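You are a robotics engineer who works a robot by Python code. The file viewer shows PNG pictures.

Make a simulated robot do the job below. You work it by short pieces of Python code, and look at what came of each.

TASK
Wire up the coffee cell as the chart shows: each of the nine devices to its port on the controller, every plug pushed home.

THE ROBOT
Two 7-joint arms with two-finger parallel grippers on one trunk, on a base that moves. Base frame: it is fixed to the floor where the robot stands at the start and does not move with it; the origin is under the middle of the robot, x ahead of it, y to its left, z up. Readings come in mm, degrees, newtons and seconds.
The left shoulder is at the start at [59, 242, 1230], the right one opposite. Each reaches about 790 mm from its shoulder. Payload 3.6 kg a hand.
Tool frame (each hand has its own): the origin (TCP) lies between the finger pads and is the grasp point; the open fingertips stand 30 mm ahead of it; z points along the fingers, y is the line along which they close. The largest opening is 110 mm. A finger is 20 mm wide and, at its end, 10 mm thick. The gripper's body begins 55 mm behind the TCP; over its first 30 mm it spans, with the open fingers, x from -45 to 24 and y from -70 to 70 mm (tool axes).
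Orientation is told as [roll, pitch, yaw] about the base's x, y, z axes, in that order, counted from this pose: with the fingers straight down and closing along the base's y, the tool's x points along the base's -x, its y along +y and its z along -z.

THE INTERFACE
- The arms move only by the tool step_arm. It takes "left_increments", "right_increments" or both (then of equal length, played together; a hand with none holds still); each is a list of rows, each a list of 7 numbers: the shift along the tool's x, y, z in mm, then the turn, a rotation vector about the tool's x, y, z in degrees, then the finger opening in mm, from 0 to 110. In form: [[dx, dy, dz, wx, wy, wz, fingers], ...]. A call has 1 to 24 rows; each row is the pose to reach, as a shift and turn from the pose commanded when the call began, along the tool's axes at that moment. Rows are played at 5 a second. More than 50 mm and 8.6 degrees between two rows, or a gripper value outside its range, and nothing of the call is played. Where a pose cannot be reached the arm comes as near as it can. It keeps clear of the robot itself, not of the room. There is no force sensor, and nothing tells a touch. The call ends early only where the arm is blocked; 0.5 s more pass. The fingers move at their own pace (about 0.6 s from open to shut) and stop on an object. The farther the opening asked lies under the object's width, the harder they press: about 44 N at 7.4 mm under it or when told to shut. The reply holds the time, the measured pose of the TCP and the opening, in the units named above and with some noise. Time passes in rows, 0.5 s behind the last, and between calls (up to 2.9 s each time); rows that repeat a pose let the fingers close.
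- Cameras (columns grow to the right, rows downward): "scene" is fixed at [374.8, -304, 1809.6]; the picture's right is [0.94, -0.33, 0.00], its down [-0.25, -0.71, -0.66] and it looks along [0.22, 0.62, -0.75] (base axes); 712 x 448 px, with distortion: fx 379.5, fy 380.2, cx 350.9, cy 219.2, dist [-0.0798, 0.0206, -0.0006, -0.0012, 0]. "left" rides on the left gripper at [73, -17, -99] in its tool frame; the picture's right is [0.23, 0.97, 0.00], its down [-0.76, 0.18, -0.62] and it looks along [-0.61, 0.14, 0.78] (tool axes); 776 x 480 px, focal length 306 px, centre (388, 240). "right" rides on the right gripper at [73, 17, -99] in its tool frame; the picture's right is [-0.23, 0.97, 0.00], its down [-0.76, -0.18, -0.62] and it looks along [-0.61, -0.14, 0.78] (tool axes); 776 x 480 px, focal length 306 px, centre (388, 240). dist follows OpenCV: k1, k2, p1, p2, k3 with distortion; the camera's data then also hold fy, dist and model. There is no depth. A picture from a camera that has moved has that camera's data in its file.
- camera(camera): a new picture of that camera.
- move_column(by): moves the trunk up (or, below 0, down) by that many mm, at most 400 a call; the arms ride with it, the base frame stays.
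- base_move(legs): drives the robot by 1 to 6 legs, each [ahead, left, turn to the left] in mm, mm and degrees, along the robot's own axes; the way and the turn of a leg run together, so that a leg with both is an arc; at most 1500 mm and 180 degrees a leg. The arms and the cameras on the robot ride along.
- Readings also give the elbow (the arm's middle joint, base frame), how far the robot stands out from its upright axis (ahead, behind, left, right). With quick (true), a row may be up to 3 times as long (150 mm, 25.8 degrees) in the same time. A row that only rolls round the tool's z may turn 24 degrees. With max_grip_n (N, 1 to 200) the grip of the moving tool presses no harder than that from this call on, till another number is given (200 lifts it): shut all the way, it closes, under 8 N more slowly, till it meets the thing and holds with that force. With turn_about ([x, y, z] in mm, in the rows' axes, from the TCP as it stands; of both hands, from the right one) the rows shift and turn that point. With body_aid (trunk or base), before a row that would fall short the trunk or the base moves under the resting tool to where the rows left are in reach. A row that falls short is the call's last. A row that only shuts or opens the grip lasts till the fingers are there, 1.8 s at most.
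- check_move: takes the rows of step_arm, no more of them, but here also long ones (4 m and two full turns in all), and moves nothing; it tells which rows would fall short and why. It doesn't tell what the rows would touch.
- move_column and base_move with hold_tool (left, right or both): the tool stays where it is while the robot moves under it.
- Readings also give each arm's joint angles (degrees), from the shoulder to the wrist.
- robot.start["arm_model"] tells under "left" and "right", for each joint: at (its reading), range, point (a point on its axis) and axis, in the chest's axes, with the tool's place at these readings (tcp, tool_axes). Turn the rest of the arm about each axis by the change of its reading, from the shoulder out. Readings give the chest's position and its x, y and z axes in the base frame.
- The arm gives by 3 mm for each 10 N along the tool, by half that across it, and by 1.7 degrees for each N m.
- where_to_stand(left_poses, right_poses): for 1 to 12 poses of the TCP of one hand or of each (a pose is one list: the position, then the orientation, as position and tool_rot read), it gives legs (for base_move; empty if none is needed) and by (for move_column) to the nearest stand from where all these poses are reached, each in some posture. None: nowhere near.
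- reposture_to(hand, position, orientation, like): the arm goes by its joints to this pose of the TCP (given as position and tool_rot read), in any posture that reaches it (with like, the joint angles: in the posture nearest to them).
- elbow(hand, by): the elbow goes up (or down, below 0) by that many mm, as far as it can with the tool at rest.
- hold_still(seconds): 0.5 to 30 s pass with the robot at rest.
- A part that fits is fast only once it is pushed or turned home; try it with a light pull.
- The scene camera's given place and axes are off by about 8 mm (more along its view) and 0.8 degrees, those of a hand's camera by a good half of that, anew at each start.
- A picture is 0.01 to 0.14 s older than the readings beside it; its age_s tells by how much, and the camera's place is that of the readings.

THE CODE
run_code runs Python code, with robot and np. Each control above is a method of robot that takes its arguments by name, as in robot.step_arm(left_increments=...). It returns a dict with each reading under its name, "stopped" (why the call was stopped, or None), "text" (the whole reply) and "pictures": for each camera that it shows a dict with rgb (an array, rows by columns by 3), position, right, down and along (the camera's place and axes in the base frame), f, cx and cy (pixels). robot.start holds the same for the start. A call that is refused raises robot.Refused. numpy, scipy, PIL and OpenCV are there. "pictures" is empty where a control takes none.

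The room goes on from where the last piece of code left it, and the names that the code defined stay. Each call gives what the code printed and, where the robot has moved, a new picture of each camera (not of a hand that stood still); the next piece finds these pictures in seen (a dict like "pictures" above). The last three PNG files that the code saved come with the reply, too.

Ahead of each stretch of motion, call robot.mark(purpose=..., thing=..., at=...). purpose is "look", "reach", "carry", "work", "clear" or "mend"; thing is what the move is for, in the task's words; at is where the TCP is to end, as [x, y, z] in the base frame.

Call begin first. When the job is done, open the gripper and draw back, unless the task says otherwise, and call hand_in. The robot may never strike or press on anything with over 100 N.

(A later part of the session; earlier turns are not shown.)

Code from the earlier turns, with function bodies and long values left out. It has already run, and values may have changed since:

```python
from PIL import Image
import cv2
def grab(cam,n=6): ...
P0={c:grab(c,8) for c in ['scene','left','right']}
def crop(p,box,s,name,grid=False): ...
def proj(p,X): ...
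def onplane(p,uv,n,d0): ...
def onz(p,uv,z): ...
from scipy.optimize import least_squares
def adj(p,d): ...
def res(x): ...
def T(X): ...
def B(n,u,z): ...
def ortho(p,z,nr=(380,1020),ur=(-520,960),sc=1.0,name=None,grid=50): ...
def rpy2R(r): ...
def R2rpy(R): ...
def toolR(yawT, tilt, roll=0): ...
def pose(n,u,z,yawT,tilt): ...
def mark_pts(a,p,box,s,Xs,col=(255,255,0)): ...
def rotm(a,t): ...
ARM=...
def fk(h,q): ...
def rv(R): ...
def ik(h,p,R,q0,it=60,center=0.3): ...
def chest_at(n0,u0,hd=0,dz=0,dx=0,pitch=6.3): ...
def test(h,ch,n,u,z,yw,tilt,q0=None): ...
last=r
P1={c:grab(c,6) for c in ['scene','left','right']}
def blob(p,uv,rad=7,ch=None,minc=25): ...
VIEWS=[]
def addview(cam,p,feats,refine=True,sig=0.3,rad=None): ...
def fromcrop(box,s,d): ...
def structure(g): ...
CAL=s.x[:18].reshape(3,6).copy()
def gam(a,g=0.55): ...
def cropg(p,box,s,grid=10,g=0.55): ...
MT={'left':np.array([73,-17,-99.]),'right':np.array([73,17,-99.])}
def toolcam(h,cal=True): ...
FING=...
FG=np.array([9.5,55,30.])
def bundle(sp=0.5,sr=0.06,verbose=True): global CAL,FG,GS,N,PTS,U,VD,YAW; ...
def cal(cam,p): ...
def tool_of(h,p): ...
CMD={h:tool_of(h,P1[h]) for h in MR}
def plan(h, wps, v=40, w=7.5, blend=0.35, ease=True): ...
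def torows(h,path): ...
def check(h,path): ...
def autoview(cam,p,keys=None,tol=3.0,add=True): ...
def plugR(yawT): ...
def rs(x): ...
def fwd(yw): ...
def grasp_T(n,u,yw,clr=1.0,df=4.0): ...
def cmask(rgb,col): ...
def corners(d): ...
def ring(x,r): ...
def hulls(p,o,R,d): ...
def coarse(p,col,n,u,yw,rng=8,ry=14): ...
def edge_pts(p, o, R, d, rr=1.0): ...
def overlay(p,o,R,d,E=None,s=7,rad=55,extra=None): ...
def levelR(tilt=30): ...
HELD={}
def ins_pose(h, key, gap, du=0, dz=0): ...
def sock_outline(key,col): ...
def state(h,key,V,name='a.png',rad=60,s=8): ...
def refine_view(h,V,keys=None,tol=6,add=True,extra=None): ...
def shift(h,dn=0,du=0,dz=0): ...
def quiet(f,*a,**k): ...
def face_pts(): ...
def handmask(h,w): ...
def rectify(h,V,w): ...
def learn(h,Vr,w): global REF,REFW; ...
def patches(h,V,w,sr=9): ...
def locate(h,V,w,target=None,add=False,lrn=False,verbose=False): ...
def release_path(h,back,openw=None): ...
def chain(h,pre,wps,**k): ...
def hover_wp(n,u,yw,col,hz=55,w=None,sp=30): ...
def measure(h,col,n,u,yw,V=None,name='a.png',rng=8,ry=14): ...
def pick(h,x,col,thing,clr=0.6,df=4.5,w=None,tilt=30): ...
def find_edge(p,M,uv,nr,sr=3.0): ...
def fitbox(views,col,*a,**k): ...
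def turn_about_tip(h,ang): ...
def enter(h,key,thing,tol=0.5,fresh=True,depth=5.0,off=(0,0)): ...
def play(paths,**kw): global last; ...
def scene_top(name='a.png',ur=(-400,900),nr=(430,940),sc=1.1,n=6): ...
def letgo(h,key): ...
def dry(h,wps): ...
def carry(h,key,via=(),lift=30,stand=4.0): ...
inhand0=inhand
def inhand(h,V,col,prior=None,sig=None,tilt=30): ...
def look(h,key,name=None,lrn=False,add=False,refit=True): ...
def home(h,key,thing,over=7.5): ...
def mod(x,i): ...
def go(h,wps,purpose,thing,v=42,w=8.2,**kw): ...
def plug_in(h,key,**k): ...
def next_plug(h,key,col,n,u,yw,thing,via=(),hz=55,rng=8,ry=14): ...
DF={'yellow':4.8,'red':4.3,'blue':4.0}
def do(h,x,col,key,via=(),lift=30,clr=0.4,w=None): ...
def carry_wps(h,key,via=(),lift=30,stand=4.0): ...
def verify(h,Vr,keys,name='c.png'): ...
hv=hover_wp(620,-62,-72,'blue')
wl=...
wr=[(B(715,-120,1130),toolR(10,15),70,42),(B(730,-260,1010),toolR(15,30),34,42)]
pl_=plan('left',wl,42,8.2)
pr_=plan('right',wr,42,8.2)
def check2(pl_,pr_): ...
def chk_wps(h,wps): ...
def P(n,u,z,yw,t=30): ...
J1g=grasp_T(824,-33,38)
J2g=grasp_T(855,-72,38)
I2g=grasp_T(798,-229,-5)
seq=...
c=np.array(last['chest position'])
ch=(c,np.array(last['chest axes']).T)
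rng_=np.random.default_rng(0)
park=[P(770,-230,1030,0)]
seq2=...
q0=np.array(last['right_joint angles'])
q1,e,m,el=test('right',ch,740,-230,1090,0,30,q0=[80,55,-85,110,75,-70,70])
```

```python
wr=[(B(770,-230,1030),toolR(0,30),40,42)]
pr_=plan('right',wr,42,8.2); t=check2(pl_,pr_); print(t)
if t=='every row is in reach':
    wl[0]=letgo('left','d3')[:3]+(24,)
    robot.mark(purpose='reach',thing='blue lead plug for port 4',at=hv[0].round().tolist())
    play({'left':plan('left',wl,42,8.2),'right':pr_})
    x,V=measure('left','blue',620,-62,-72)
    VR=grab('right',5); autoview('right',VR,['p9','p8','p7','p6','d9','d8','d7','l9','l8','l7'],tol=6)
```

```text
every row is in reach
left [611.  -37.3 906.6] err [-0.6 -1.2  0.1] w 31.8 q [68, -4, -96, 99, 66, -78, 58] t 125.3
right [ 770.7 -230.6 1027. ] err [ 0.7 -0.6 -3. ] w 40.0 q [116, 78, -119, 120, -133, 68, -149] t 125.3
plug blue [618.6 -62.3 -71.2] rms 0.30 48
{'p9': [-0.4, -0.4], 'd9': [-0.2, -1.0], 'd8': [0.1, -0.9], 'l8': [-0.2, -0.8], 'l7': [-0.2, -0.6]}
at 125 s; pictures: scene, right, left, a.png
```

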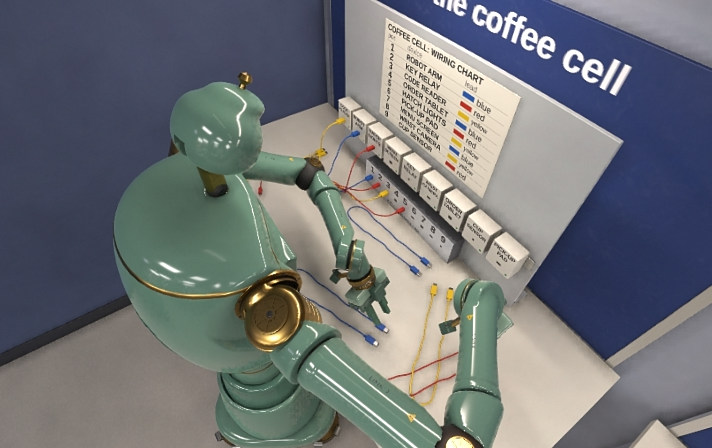

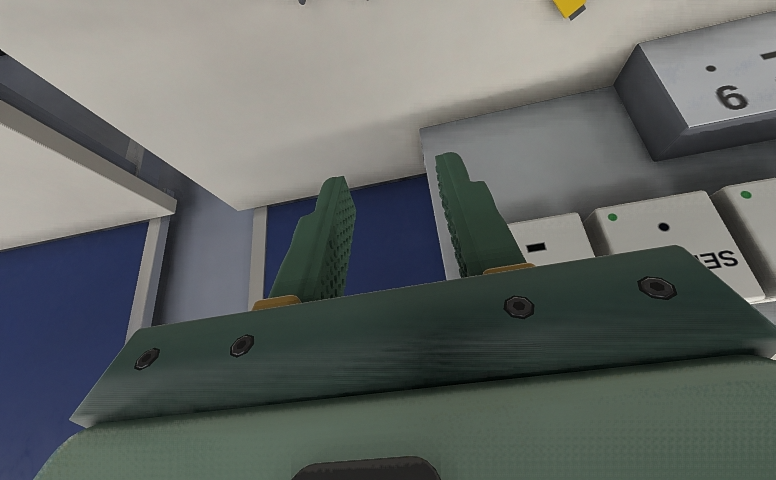

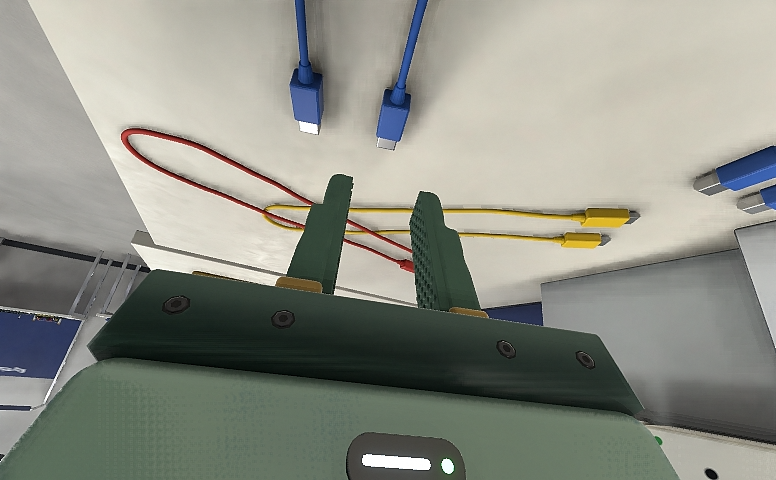

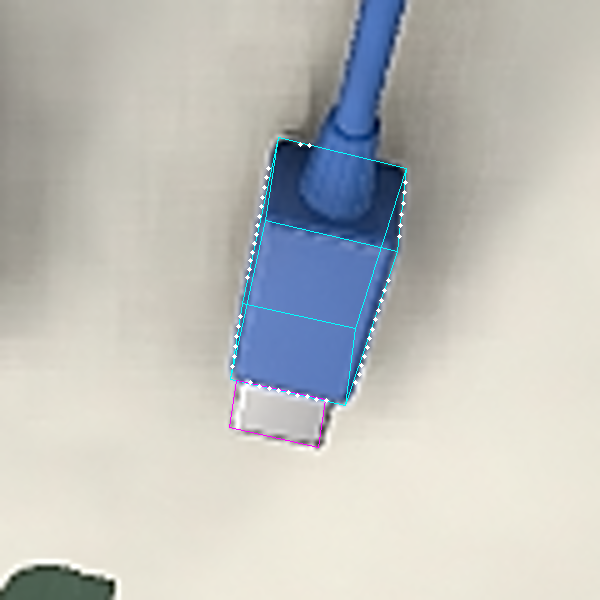

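```python
print(do('left',x,'blue','p4',via=[(B(720,70,925),toolR(-38,30),0,42),(B(785,255,935),toolR(-3,30),0,42)]))
sv=grab('scene',6); ortho(cal('scene',sv),824,(430,940),(-350,900),1.1,'a.png');
verify('left',HELD['left']['V'],['p2','p5'],None)
```

```text
left [610.  -39.2 851.2] err [ 0.1 -2.8  0.3] w 13.6
inhand [ 25.1    0.01 -24.1   -0.45  -0.03   0.01] prior [ 27.23   0.   -24.71  -0.19   0.     0.  ] rms 0.24 31
left [871.2 274.5 894. ] err [-0.8 -2.2  0.3] w 13.6 q [70, 28, -84, 90, 63, -84, 92] t 131.1
  loc ['p6', 'p7'] + 22 patches; bad [] delta [-0.1 -0.1 -1. ] rms 0.11
p4 tip-socket (n,u,z) [-3.94 -1.02  0.64] body gap 15.24 pitch,yaw,roll [-0.63 -0.14  0.14] track [-0.02 -1.67  0.63]
left [873.7 276.5 894.6] err [-0.2 -1.3  1. ] w 13.6
  loc ['p6', 'p7'] + 21 patches; bad [] delta [-0.8 -0.2  0.1] rms 0.08
p4 tip-socket (n,u,z) [-1.49  1.1   0.59] body gap 12.79 pitch,yaw,roll [-0.66 -0.11  0.13] track [ 0.42 -0.73  0.74]
left [874.  275.1 894.5] err [ 0.6 -1.8  1. ] w 13.6
  loc ['p6', 'p7'] + 22 patches; bad [] delta [ 1.5 -0.9  1.2] rms 0.10
p4 tip-socket (n,u,z) [-2.09  0.47  0.52] body gap 13.39 pitch,yaw,roll [-0.56 -0.1   0.15] track [ 0.39 -0.43  0.81]
left [877.2 276.7 893.7] err [-3.2  0.1  0.2] w 13.6
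  loc ['p6', 'p7'] + 20 patches; bad [] delta [-0.5 -0.2 -0.6] rms 0.08
p4 tip-socket (n,u,z) [1.77 0.06 0.57] body gap 9.53 pitch,yaw,roll [-0.32 -0.01  0.2 ] track [-2.73 -0.61  1.04]
left [887.8 276.3 894. ] err [-7.  -0.3  0.5] w 13.6
  loc ['p6', 'p7'] + 22 patches; bad [] delta [ 0.3  0.6 -0.6] rms 0.10
p4 tip-socket (n,u,z) [10.82 -0.05  0.52] body gap 0.48 pitch,yaw,roll [0.09 0.03 0.2 ] track [-7.8  -0.73  1.26]
left [887.4 276.2 893.5] err [ 2.  -0.3  0. ] w 13.6
HOME gap 0.48 -> 0.50 lag 7.8 pull 1.2
True
seat p2 red gap 0.30 [0.09 0.16] rms 0.07 52
seat p5 red gap 0.34 [ 0.1  -0.05] rms 0.76 42
at 136 s; pictures: scene, left, b.png, a.png
```

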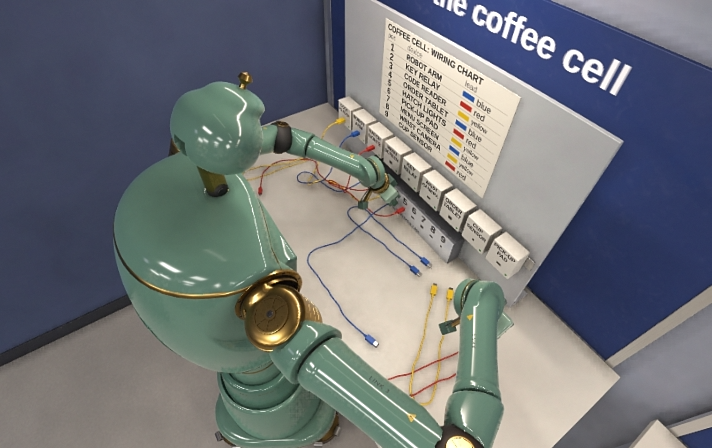

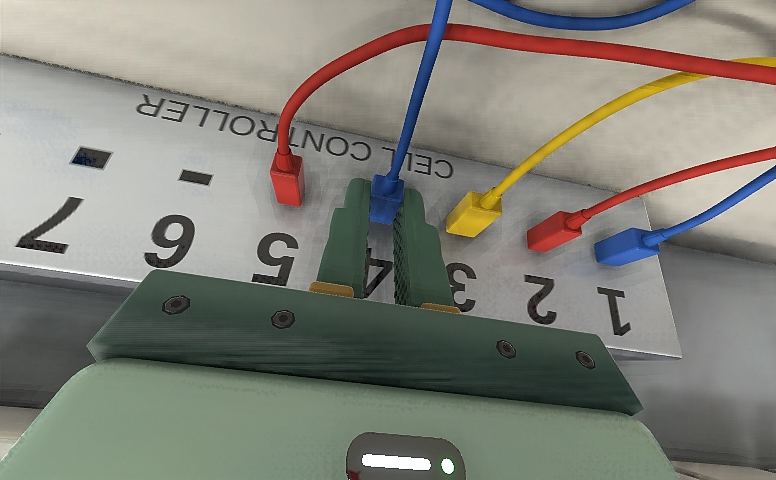

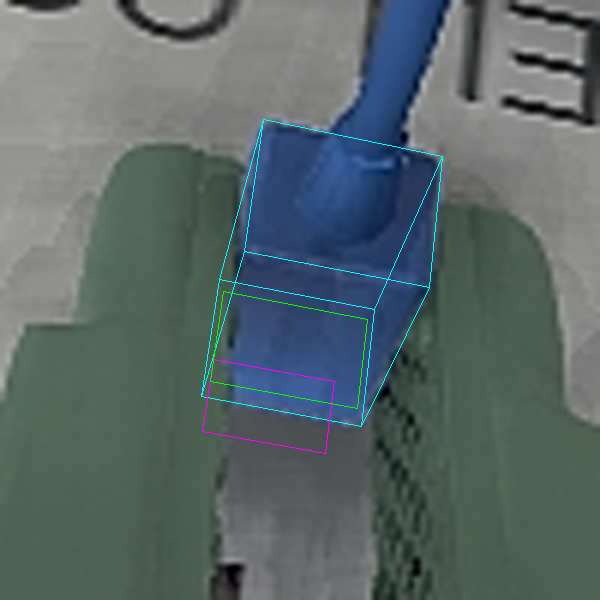

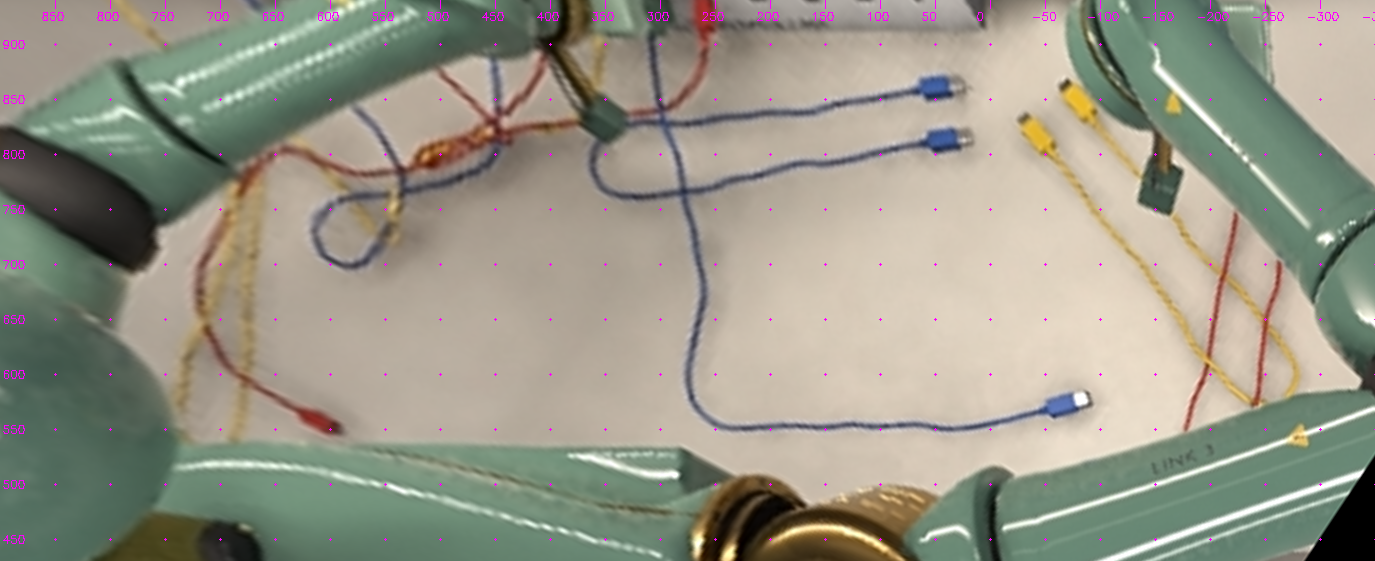

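```python
tc=toolcam('left')
for uv in [(155,269.5),(598,334),(88,347),(642,409),(104,360),(628,414)]:
    print(uv,'z=-55:',onz(tc,uv,-55).round(1),' x=23:',onplane(tc,uv,[1,0,0],23).round(1))
tc=toolcam('right')
for uv in [(140,329),(680,246),(70,421)]:
    print(uv,'z=-55:',onz(tc,uv,-55).round(1),' x=23:',onplane(tc,uv,[1,0,0],23).round(1))
p=cal('right',P1['right']); 
for g_ in ((859,37,-81),(812,30,-81)): xh,_=measure('right','blue',*g_,V=P1['right'],name=None,rng=5,ry=6)
# the left hand as the scene camera sees it, with the stated box drawn in
svc=cal('scene',sv); a=crop(P0['scene'],(200,50,300,200),8,None,10); tp,tR=tool_of('left',P0['left']); pc=cal('scene',P0['scene'])
for y in (-70,-60,-50,0,50,60,70):
    for z in (-55,-85,-130):
        for xx_ in (-23,23):
            u_,v_=proj(pc,tp+tR@[xx_,y,z]); cv2.circle(a,(int((u_-200+.5)*8),int((v_-50+.5)*8)),3,{50:(255,255,0),60:(0,255,255),70:(255,0,0),0:(255,255,255)}[abs(y)],-1)
Image.fromarray(a).save('a.png')
```

```text
(155, 269.5) z=-55: [ 22.6 -54.2 -55. ]  x=23: [ 23.  -53.9 -55.4]
(598, 334) z=-55: [ 22.9  54.6 -55. ]  x=23: [ 23.   54.5 -55.1]
(88, 347) z=-55: [-13.6 -79.2 -55. ]  x=23: [ 23.  -54.  -73.9]
(642, 409) z=-55: [-13.8  99.4 -55. ]  x=23: [ 23.   53.7 -74. ]
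(104, 360) z=-55: [-20.  -77.2 -55. ]  x=23: [ 23.  -50.4 -75.8]
(628, 414) z=-55: [-18.6  97.4 -55. ]  x=23: [ 23.   49.2 -75.4]
(140, 329) z=-55: [ 22.6 -53.8 -55. ]  x=23: [ 23.  -53.1 -55.4]
(680, 246) z=-55: [ 22.4  55.2 -55. ]  x=23: [ 23.   54.6 -55.6]
(70, 421) z=-55: [ -15.8 -112.6  -55. ]  x=23: [ 23.  -53.5 -74.1]
plug blue [861.2  34.  -81. ] rms 0.40 13
plug blue [813.5  27.3 -81. ] rms 0.42 15
at 136 s; pictures: a.png
```

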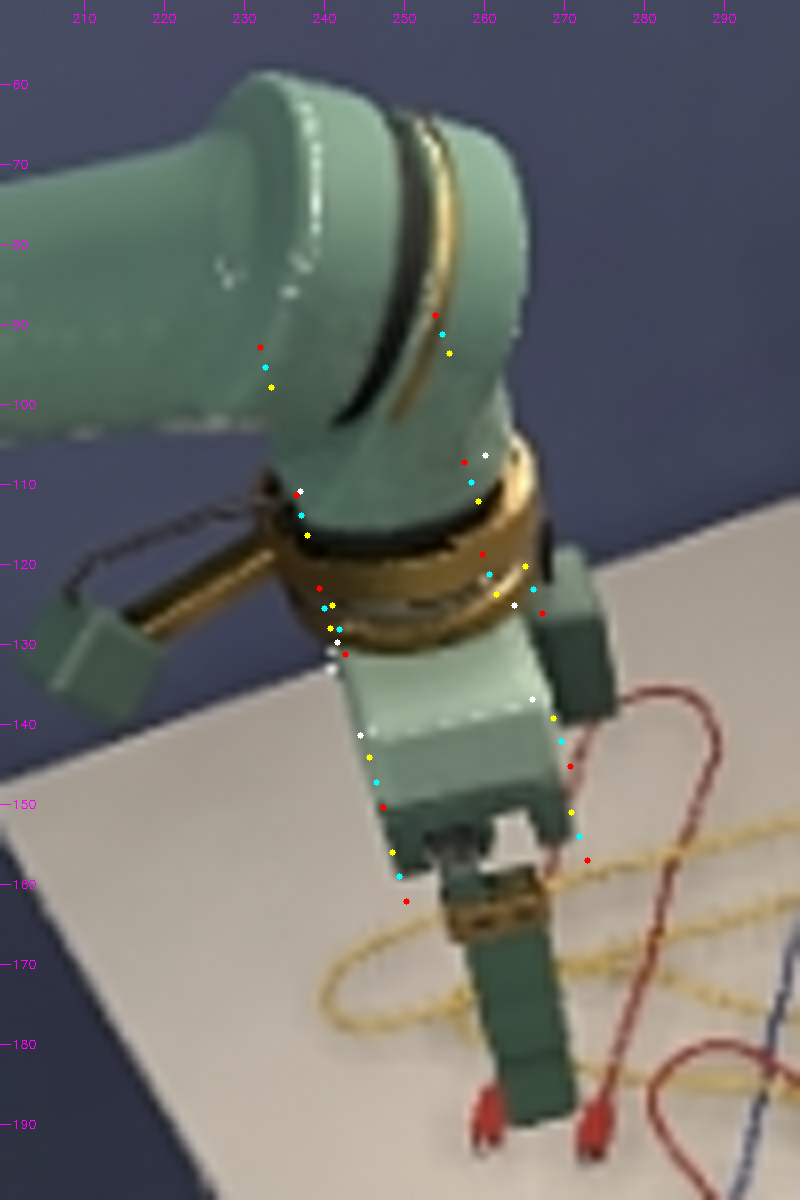

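```python
def offset_grasp(x,yw,lat=0,mid=12.5):
    c=np.array([x[0],x[1],0])-fwd(x[2])*mid+fwd(x[2]+90)*lat; o=c+fwd(yw)*mid; return np.array([o[0],o[1],yw])
xg=offset_grasp([861,34,-81],-72,-3); print(xg,grasp_T(*xg))
hv=hover_wp(*xg,'blue',w=34); wp=[(CMD['left'][0]+B(-20,0,42),CMD['left'][1],27,24),(B(820,165,950),toolR(-42,30),32,42),hv]
dry('left',wp+[hover_wp(*xg,'blue',hz=0)]); wp[0]=letgo('left','p4')[:3]+(24,); go('left',wp,'reach','blue lead plug for port 7')
x,V=measure('left','blue',861,34,-81); xH1,_=measure('left','blue',813,27,-81,V=V,name=None)
```

```text
[859.94  33.99 -72.  ] [851.53  59.89 851.53]
left [852.4  60.1 907.1] err [0.9 0.2 0.6] w 34.1 q [72, 3, -80, 62, 91, -67, 1] t 140.9
plug blue [860.5  35.3 -80.8] rms 0.12 51
plug blue [813.2  28.3 -80.9] rms 0.34 56
at 141 s; pictures: scene, left, a.png
```

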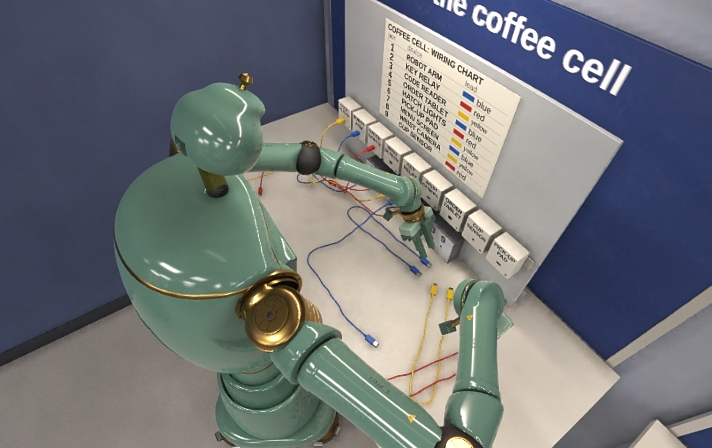

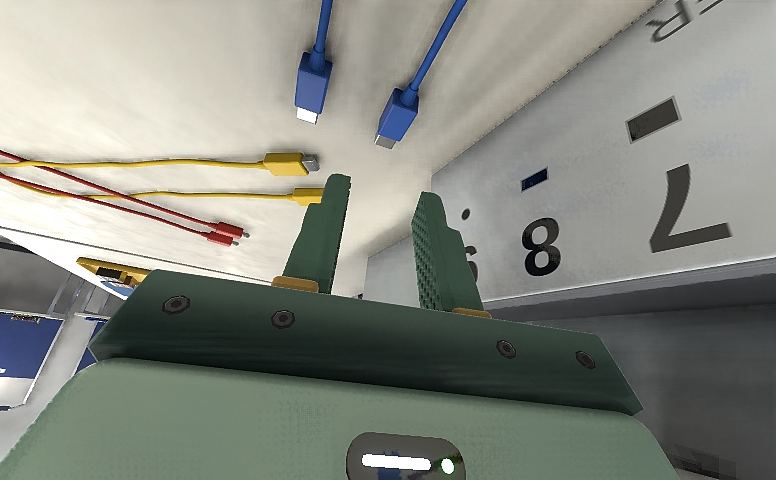

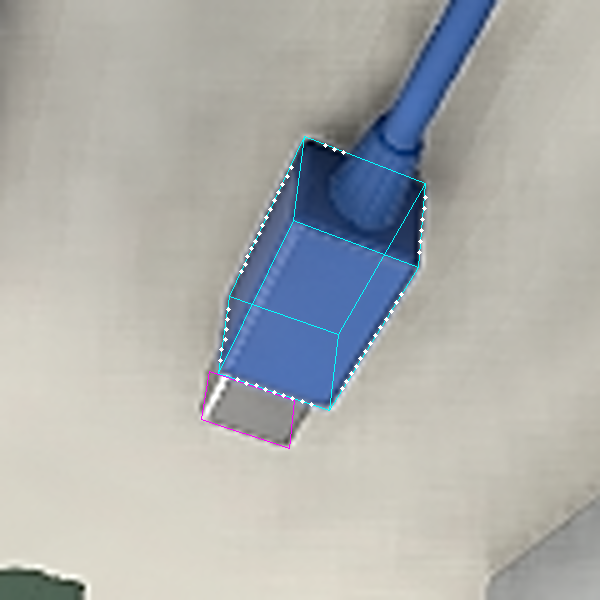

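```python
xg=offset_grasp(x,-72,-2.0)
print(do('left',xg,'blue','p7',via=[(B(822,105,903),toolR(-36,30),0,42)],w=32))
sv=grab('scene',6); ortho(cal('scene',sv),824,(430,940),(-350,900),1.1,'a.png');
verify('left',HELD['left']['V'],['p4','p5'],None)
```

```text
left [851.5  61.  851.8] err [-0.5 -0.3  0.9] w 13.9
inhand [ 25.88   0.01 -25.13  -0.19  -0.03   0.01] prior [ 27.23   0.   -26.38  -0.02   0.     0.  ] rms 0.24 30
left [870.6 138.8 894.7] err [-0.4  0.   0.1] w 14.0 q [70, 6, -83, 73, 62, -90, 98] t 146.6
  loc ['p8', 'p9'] + 24 patches; bad [] delta [ 0.7 -0.9  0.2] rms 0.16
p7 tip-socket (n,u,z) [-4.38  0.73  0.6 ] body gap 15.68 pitch,yaw,roll [-0.39 -0.16  0.12] track [-0.47  0.12  0.76]
left [873.5 138.1 894.9] err [ 0.  -0.   0.4] w 14.0
  loc ['p6', 'p8', 'p9'] + 27 patches; bad [] delta [-0.6  0.5 -0.1] rms 0.14
p7 tip-socket (n,u,z) [-1.72  0.6   0.6 ] body gap 13.02 pitch,yaw,roll [-0.4  -0.13  0.12] track [-0.17  0.55  0.86]
left [877.5 138.3 895.4] err [-2.7  0.6  1. ] w 14.0
  loc ['p6', 'p8', 'p9'] + 27 patches; bad [] delta [-0.1 -1.1  0.3] rms 0.15
p7 tip-socket (n,u,z) [ 2.92 -0.04  0.8 ] body gap 8.38 pitch,yaw,roll [-0.39 -0.06  0.21] track [-2.25  0.28  1.18]
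left [887.2 137.7 895.8] err [-6.6  0.   1.4] w 14.0
  loc ['p6', 'p8', 'p9'] + 27 patches; bad [] delta [ 0.8  0.2 -0.3] rms 0.16
p7 tip-socket (n,u,z) [10.54 -0.17  0.74] body gap 0.76 pitch,yaw,roll [0.2  0.   0.35] track [-8.03  0.05  1.51]
left [886.9 137.8 895.3] err [2.7 0.1 0.9] w 14.0
HOME gap 0.76 -> 0.81 lag 8.0 pull 1.2
True
seat p4 blue gap 0.19 [0.03 0.11] rms 0.26 57
seat p5 red gap 0.56 [0.09 0.15] rms 0.11 52
at 151 s; pictures: scene, left, b.png, a.png
```

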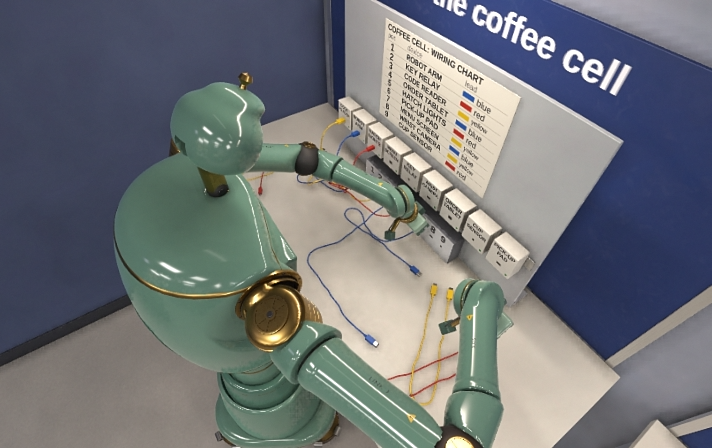

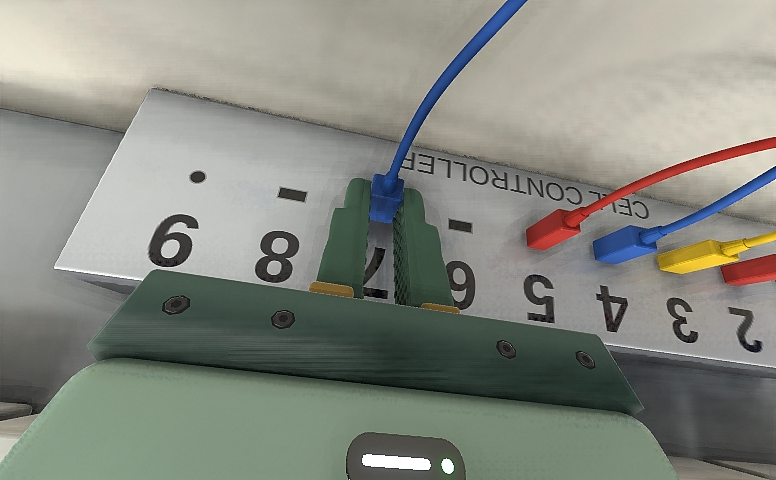

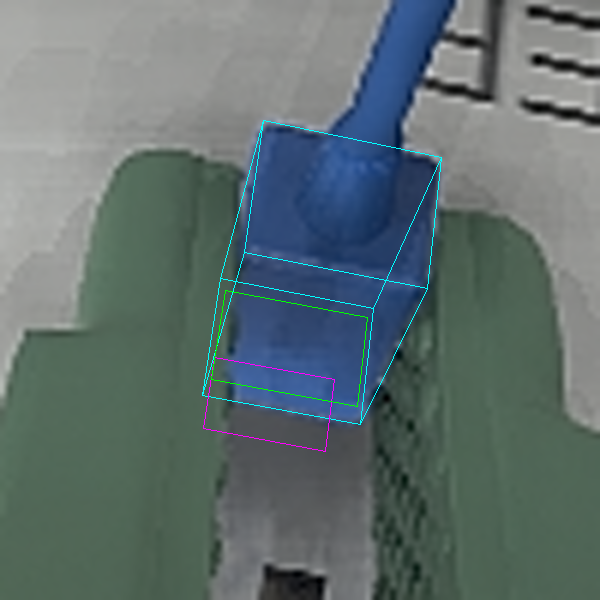

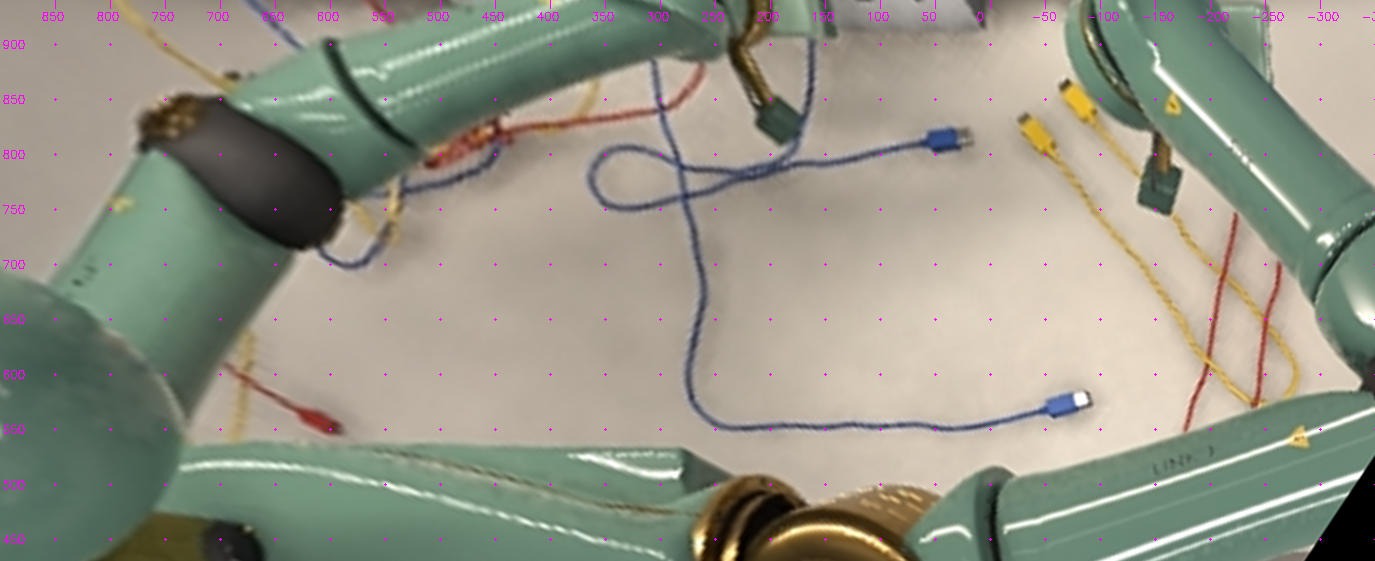

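```python
x,V=next_plug('left','p7','blue',*xH1,'blue lead plug for the menu screen',via=[(B(828,90,940),toolR(-42,30),31,42)])
```

```text
left [809.1  53.3 908.5] err [ 0.2 -1.9  2. ] w 31.6 q [70, 6, -80, 71, 93, -70, -2] t 154.9
plug blue [812.1  26.9 -81.6] rms 0.14 49
at 155 s; pictures: scene, left, a.png
```

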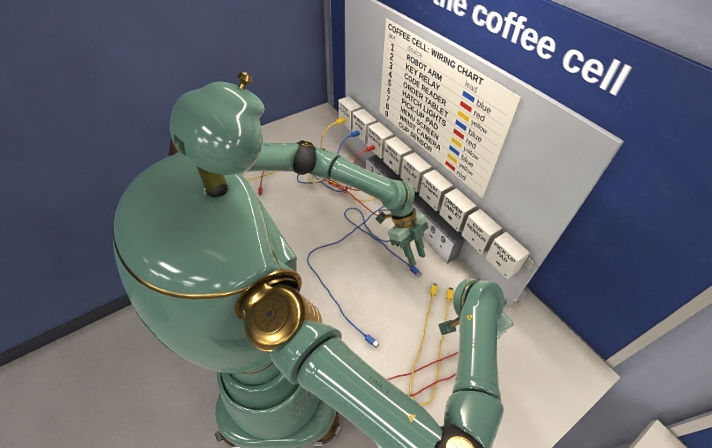

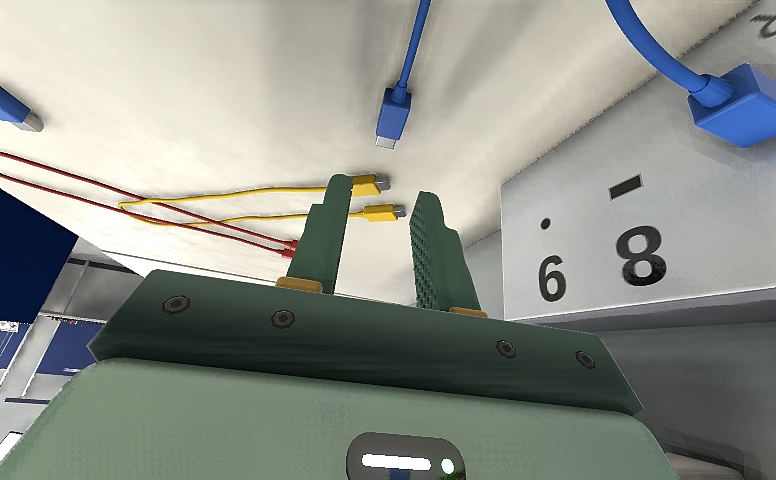

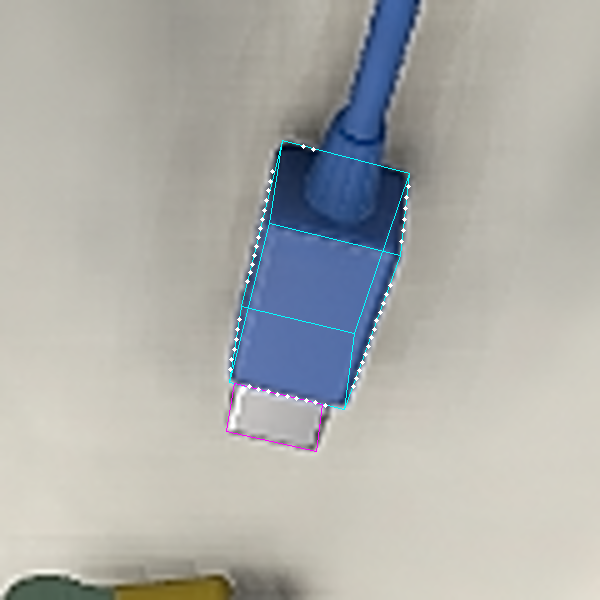

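```python
print(do('left',x,'blue','d4',via=[(B(770,150,985),toolR(-40,30),0,42)],lift=40))
sv=grab('scene',6); ortho(cal('scene',sv),824,(430,940),(-350,900),1.1,'a.png');
verify('left',HELD['left']['V'],['d3','d2'],None)
```

```text
left [809.9  53.3 850.9] err [ 1.7 -0.5 -0. ] w 13.7
inhand [ 25.65   0.01 -24.6   -0.43  -0.02   0.  ] prior [ 27.23   0.   -26.69  -0.17   0.     0.  ] rms 0.27 31
left [ 870.4  321.6 1030.4] err [-0.9 -1.2  1.3] w 13.7 q [83, 39, -79, 102, 84, -96, 92] t 160.9
  loc ['d5', 'l1', 'l2', 'l3', 'l4', 'l5'] + 30 patches; bad [] delta [-0.7 -0.1 -0.2] rms 0.13
d4 tip-socket (n,u,z) [-5.33 -0.06  1.02] body gap 16.63 pitch,yaw,roll [-0.68 -0.09 -0.22] track [-1.5  -0.57  1.06]
left [ 873.9  321.3 1028.2] err [-0.7 -1.8 -0.4] w 13.7
  loc ['d5', 'l1', 'l2', 'l3', 'l4', 'l5'] + 30 patches; bad [] delta [ 0.4 -0.9  0.7] rms 0.11
d4 tip-socket (n,u,z) [-1.3  -0.04 -0.5 ] body gap 12.59 pitch,yaw,roll [-0.76 -0.08 -0.17] track [-0.77 -0.79  0.04]
left [ 874.8  322.3 1031.1] err [ 0.9 -0.9  1.5] w 13.7
  loc ['d5', 'l1', 'l2', 'l3', 'l4', 'l5'] + 30 patches; bad [] delta [ 0.1 -0.  -0. ] rms 0.11
d4 tip-socket (n,u,z) [-1.38  0.39  1.36] body gap 12.68 pitch,yaw,roll [-0.69 -0.07 -0.2 ] track [-0.13 -0.54  0.93]
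left [ 872.6  322.6 1030.1] err [-0.7 -0.4  1.4] w 13.7
  loc ['d5', 'l1', 'l2', 'l3', 'l4', 'l5'] + 30 patches; bad [] delta [ 0.7 -0.5 -0.7] rms 0.11
d4 tip-socket (n,u,z) [-2.38  0.15  0.66] body gap 13.68 pitch,yaw,roll [-0.71 -0.08 -0.19] track [-0.54 -0.54  1.08]
not lined up
False
seat d3 red gap 0.47 [-0.12 -0.17] rms 0.23 45
seat d2 blue gap 0.44 [0.02 0.13] rms 0.22 56
at 163 s; pictures: scene, left, b.png, a.png
```

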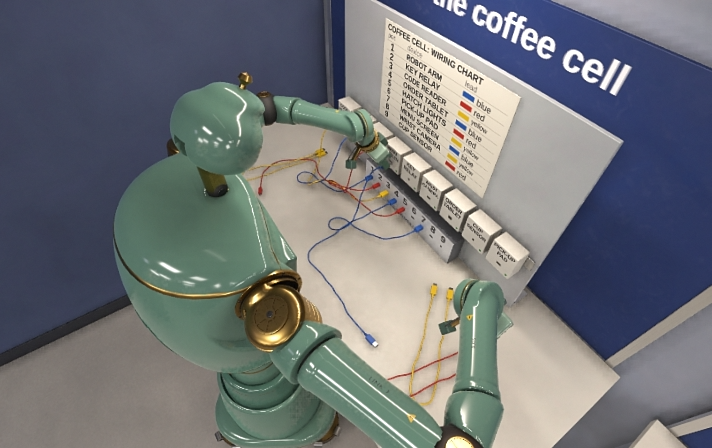

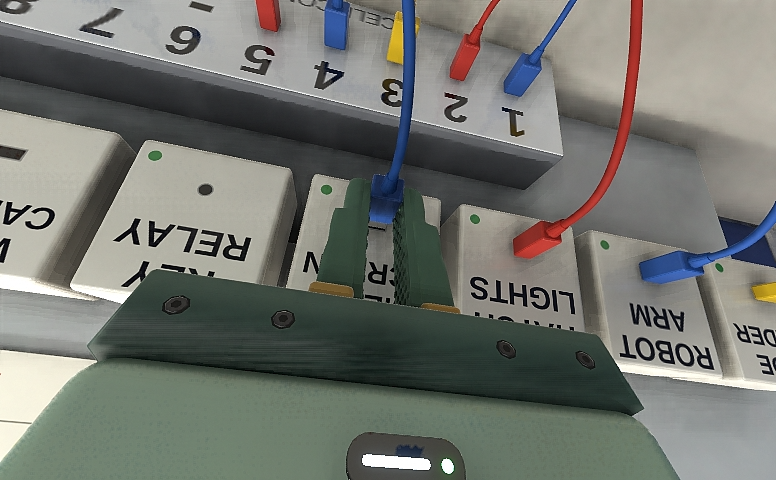

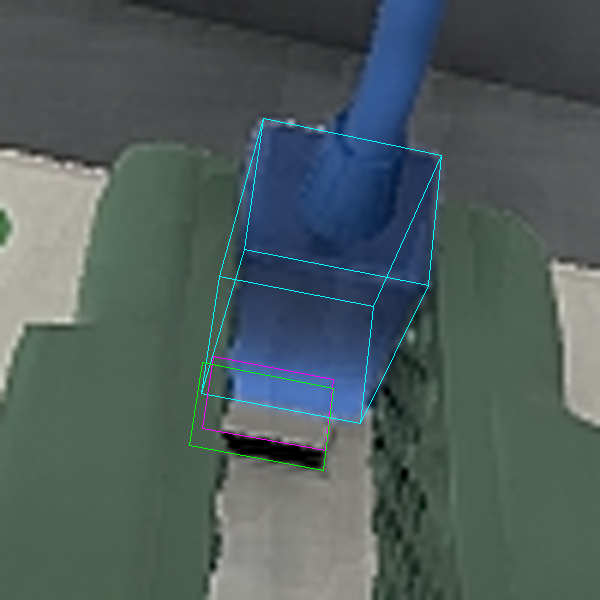

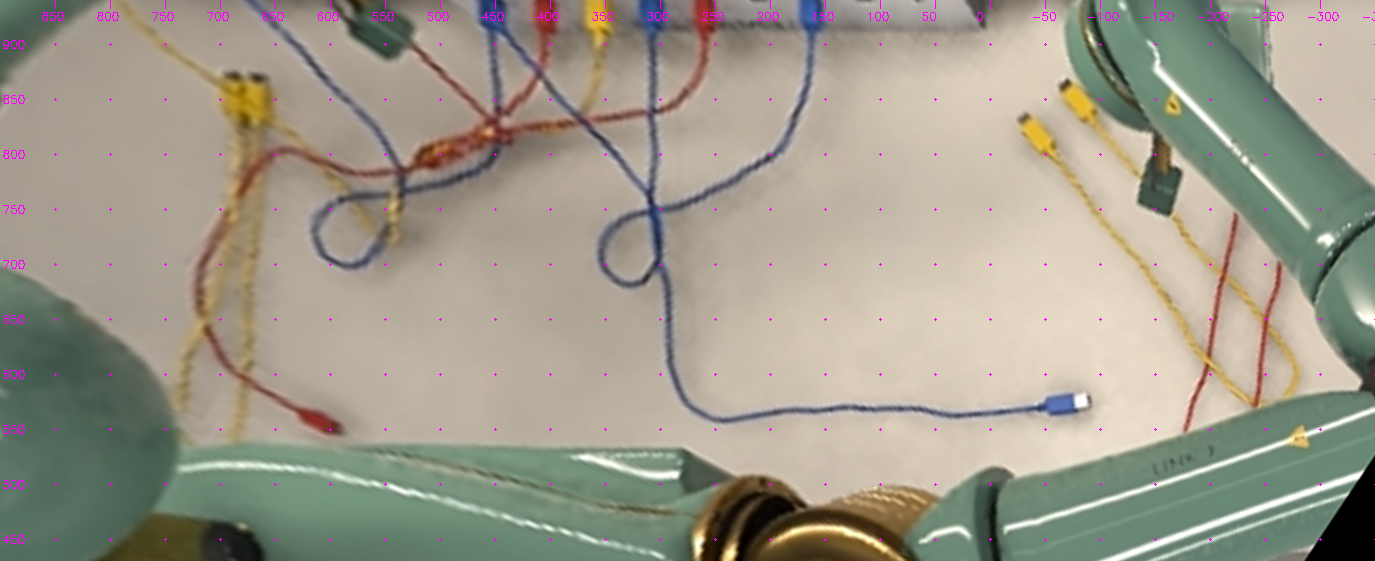

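```python
def enter(h,key,thing,tol=0.9,fresh=True,depth=5.0,off=(0,0),gain=0.75):
    H=HELD[h]
    if fresh: look(h,key)
    for i in range(4):
        e=H['e']-[0,off[0],off[1]]; ang=H['ang']; big=abs(ang).max()>1.6
        if max(abs(e[1]),abs(e[2]))<tol and not big: break
        if i==3: print('not lined up'); return False
        p,R=turn_about_tip(h,ang) if big else CMD[h]
        path=[(p+B(max(0,-2.0-e[0]),-e[1]*gain,-e[2]*gain),R,0)]*2
        robot.mark(purpose='work',thing=thing,at=path[-1][0].round().tolist()); play({h:path}); look(h,key)
    R=CMD[h][1]; du,dz=-e[1]*gain,-e[2]*gain
    go(h,[(shift(h,max(0.3,-e[0]-1.2),du,dz),R,0,3),(shift(h,-e[0]+depth,du,dz),R,0,3)],'work',thing)
    e,_=look(h,key,'b.png'); return e[0]>0.7
print(plug_in('left','d4',fresh=False))
```

```text
left [ 880.5  322.1 1029.6] err [-0.2 -0.9  1. ] w 13.7
  loc ['d5', 'l1', 'l2', 'l3', 'l4', 'l5'] + 30 patches; bad [] delta [ 0.4  0.2 -0.8] rms 0.12
d4 tip-socket (n,u,z) [ 4.15 -0.04  0.52] body gap 7.15 pitch,yaw,roll [-0.54 -0.06 -0.16] track [-1.36 -0.75  1.14]
left [ 887.2  321.4 1030.1] err [-6.8 -1.6  1.5] w 13.7
  loc ['d5', 'l1', 'l2', 'l3', 'l4', 'l5'] + 30 patches; bad [] delta [-0.6 -0.9  0.4] rms 0.11
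d4 tip-socket (n,u,z) [10.88 -0.37  0.47] body gap 0.42 pitch,yaw,roll [-0.01 -0.11 -0.14] track [-7.71 -1.05  1.48]
left [ 886.7  321.4 1029.6] err [ 2.  -1.6  1. ] w 13.7
HOME gap 0.42 -> 0.53 lag 7.7 pull 1.1
True
at 167 s; pictures: scene, left, b.png
```

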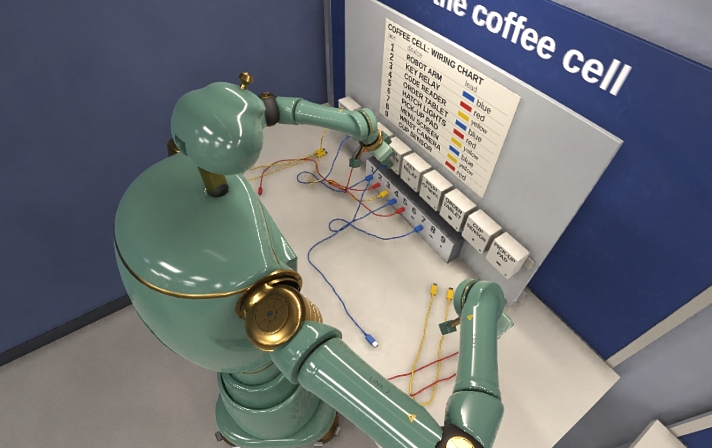

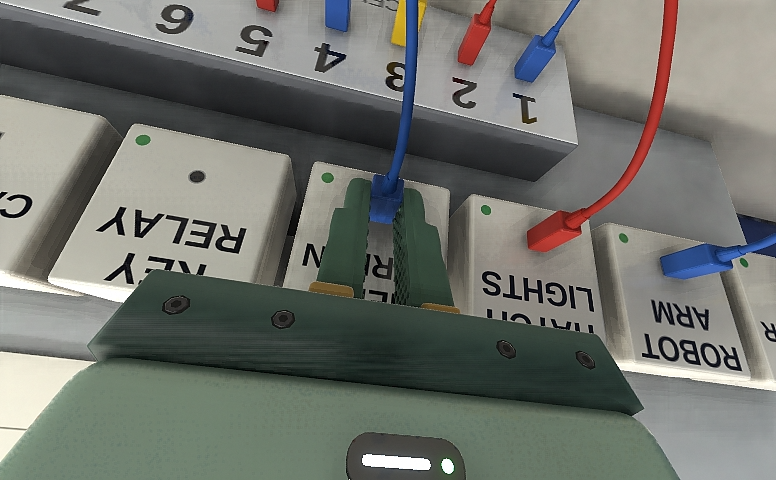

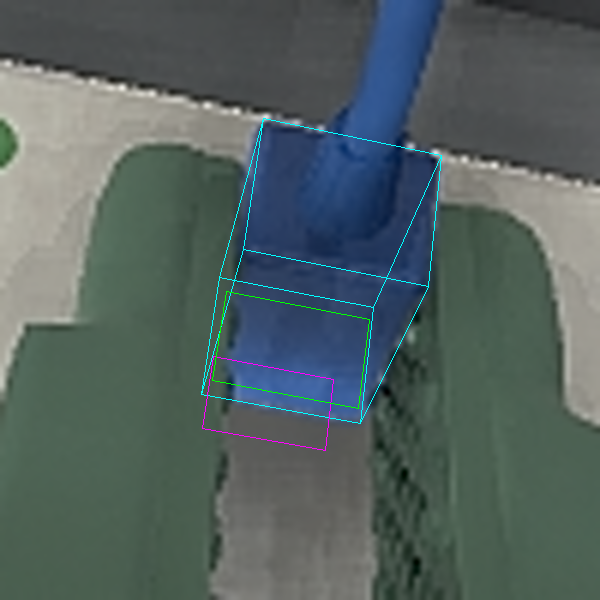

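```python
xJ1,_=measure('right','yellow',824,-33,38,V=P1['right'],name=None,rng=6,ry=6); xJ2,_=measure('right','yellow',853,-72,38,V=P1['right'],name=None,rng=6,ry=6)
hl=hover_wp(553,598,-118,'red',hz=65); hr=hover_wp(*xJ1,'yellow')
wl=[(CMD['left'][0]+B(-20,0,42),CMD['left'][1],27,24),(B(690,440,1050),toolR(-50,30),28,42),hl]
wr=[(B(785,-130,975),toolR(20,30),36,42),hr]
pr_=plan('right',wr,42,8.2); t=check2(plan('left',wl,42,8.2),pr_); print(t)
if t=='every row is in reach':
    wl[0]=letgo('left','d4')[:3]+(24,)
    robot.mark(purpose='reach',thing='yellow lead plug for port 6',at=hr[0].round().tolist())
    play({'left':plan('left',wl,42,8.2),'right':pr_})
    xD,VD1=measure('left','red',553,598,-118,name='b.png')
    x,V=measure('right','yellow',*xJ1); autoview('right',V,['p9','p8','p6'],tol=6)
```

```text
plug yellow [827.1 -36.7  38.5] rms 0.47 18
plug yellow [857.4 -74.3  37.7] rms 0.43 17
every row is in reach
left [566.4 622.3 917.9] err [0.6 0.2 1.4] w 28.5 q [57, 96, -82, 100, 142, -87, -99] t 172.1
right [805.7 -55.  908.6] err [-0.  -1.4  2.1] w 34.5 q [98, 49, -122, 107, -127, 38, -155] t 172.1
plug red [ 548.   594.5 -118.3] rms 0.50 43
plug yellow [826.5 -32.6  39.2] rms 0.35 58
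{'p9': [1.6, 0.5], 'p6': [1.4, 0.5]}
at 172 s; pictures: scene, right, left, b.png, a.png
```

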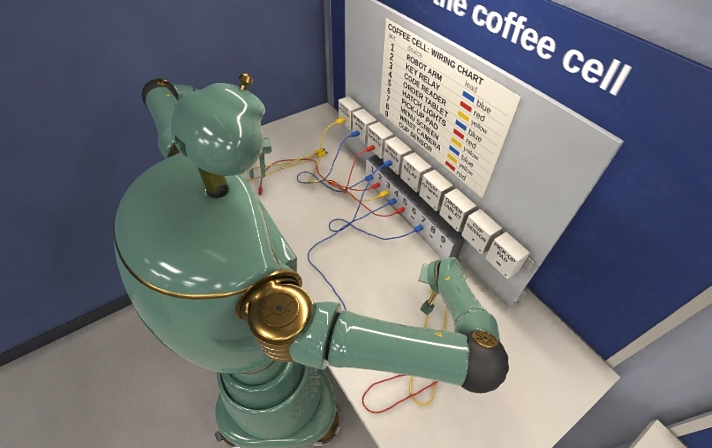

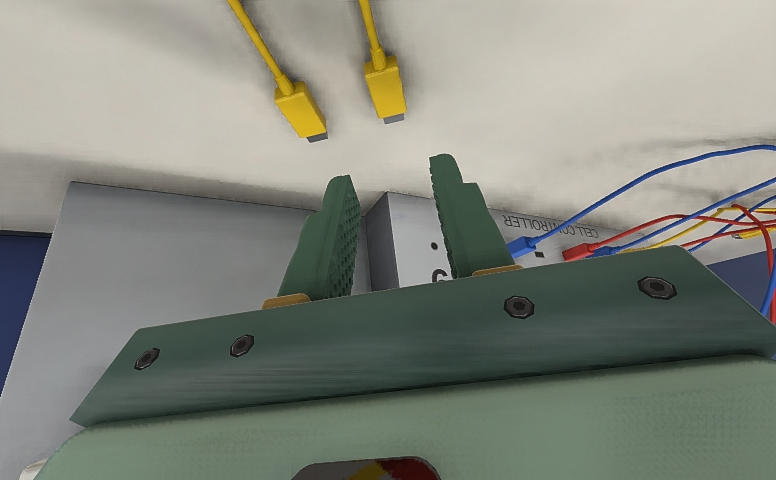

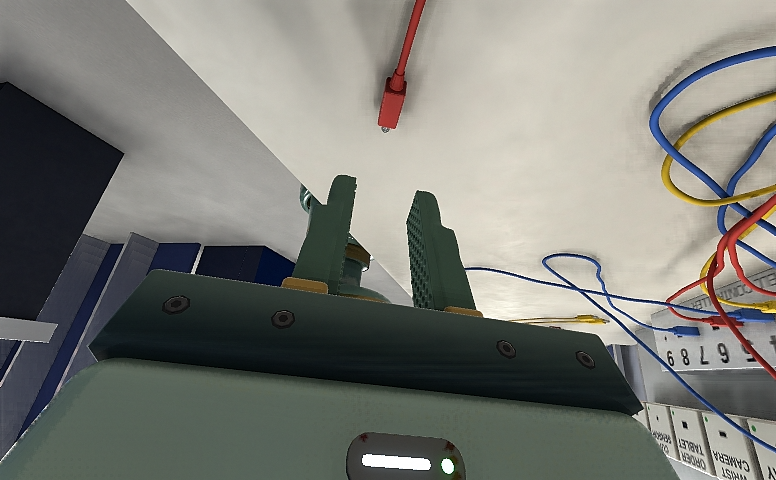

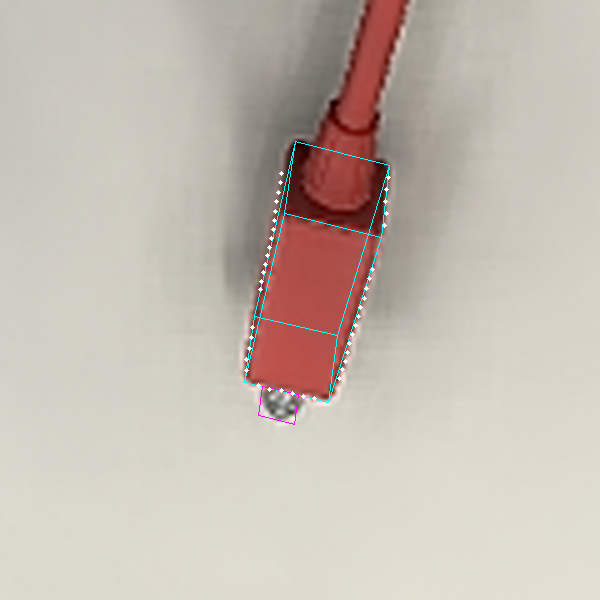

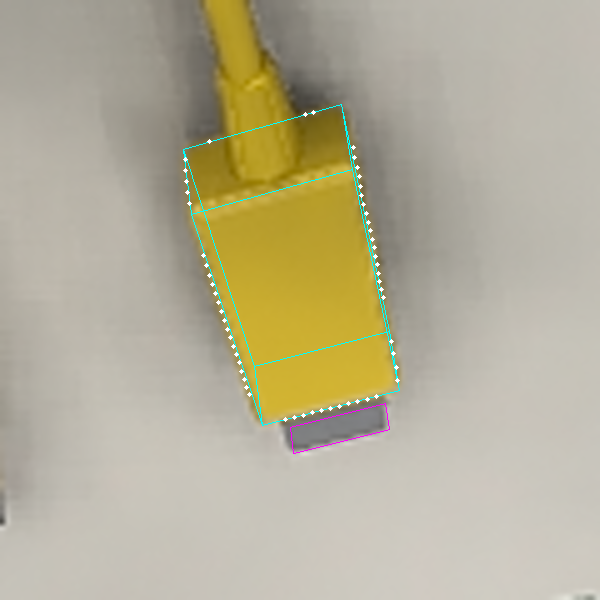

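```python
def bundle_right():
    vs=[v for v in VIEWS if v['cam']=='right']
    def rs(x):
        r=[]
        for i,v in enumerate(vs):
            ks=[k for k in v['f'] if k[0] in 'pdl']; p=adj(adj(v['p'],x[6+6*i:12+6*i]),x[:6])
            r.append(((np.atleast_2d(proj(p,np.array([PTS[k] for k in ks])))-np.array([v['f'][k][0] for k in ks]))/0.25).ravel()); r.append(x[6+6*i:12+6*i]/np.array([.7]*3+[.08]*3))
        w,y,z=FG; r.append((proj(adj(toolcam('right',False),x[:6]),[[w,-y,z],[-w,-y,z],[w,y,z],[-w,y,z]])-FING['right']).ravel()/0.4)
        r.append((x[:6]-CR0)/np.array([.5,.7,1,.15,.15,.12])); return np.concatenate(r)
    s=least_squares(rs,np.r_[CAL[2],np.zeros(6*len(vs))],loss='soft_l1',f_scale=2); print('right cal',CAL[2],'->',s.x[:6],s.x[6:].reshape(-1,6)[:,:3].round(1).tolist()); CAL[2]=s.x[:6]
CR0=CAL[2].copy(); bundle_right()
x,V=measure('right','yellow',*x,V=V,name=None)
ok=pick('right',x,'yellow','yellow lead plug for port 6',clr=0.2,df=DF['yellow']); H=HELD['right']
t=inhand0('right',dict(rgb=H['rgb']),'yellow',prior=H['x'],sig=np.array([3,1,.35,.5,.15,.15]))
if ok:
    carry('right','p6',via=[(B(795,90,925),toolR(15,30),0,42)])
```

```text
right cal [-2.07  3.14  6.62 -0.3   0.02 -0.13] -> [-2.09  3.26  6.65 -0.25  0.02 -0.12] [[-0.3, 0.2, 0.3], [0.7, 0.2, -0.0], [0.0, 0.7, -0.0], [-1.0, -0.2, 0.2]]
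plug yellow [826.5 -32.6  39.2] rms 0.36 58
right [805.  -51.6 850.4] err [ 0.2 -1.2 -0.3] w 15.8
inhand [ 26.91  -0.01 -26.     0.21   0.03   0.  ] prior [ 27.23   0.   -27.33   0.11   0.     0.  ] rms 0.17 38
inhand [ 26.89  -0.05 -25.98   0.19   0.05  -0.  ] prior [ 26.91  -0.01 -26.     0.21   0.03   0.  ] rms 0.17 38
right [871.  183.6 896.3] err [-2.  -0.5  0.8] w 15.8 q [87, -1, -110, 68, -145, 73, -115] t 177.3
  loc ['p8', 'p9'] + 14 patches; bad [] delta [-0.5  0.5 -0.1] rms 0.11
p6 tip-socket (n,u,z) [-6.74  0.41  1.65] body gap 14.94 pitch,yaw,roll [-0.14  0.17  0.21] track [-2.48  0.17  1.46]
at 177 s; pictures: scene, right, a.png, b.png
```

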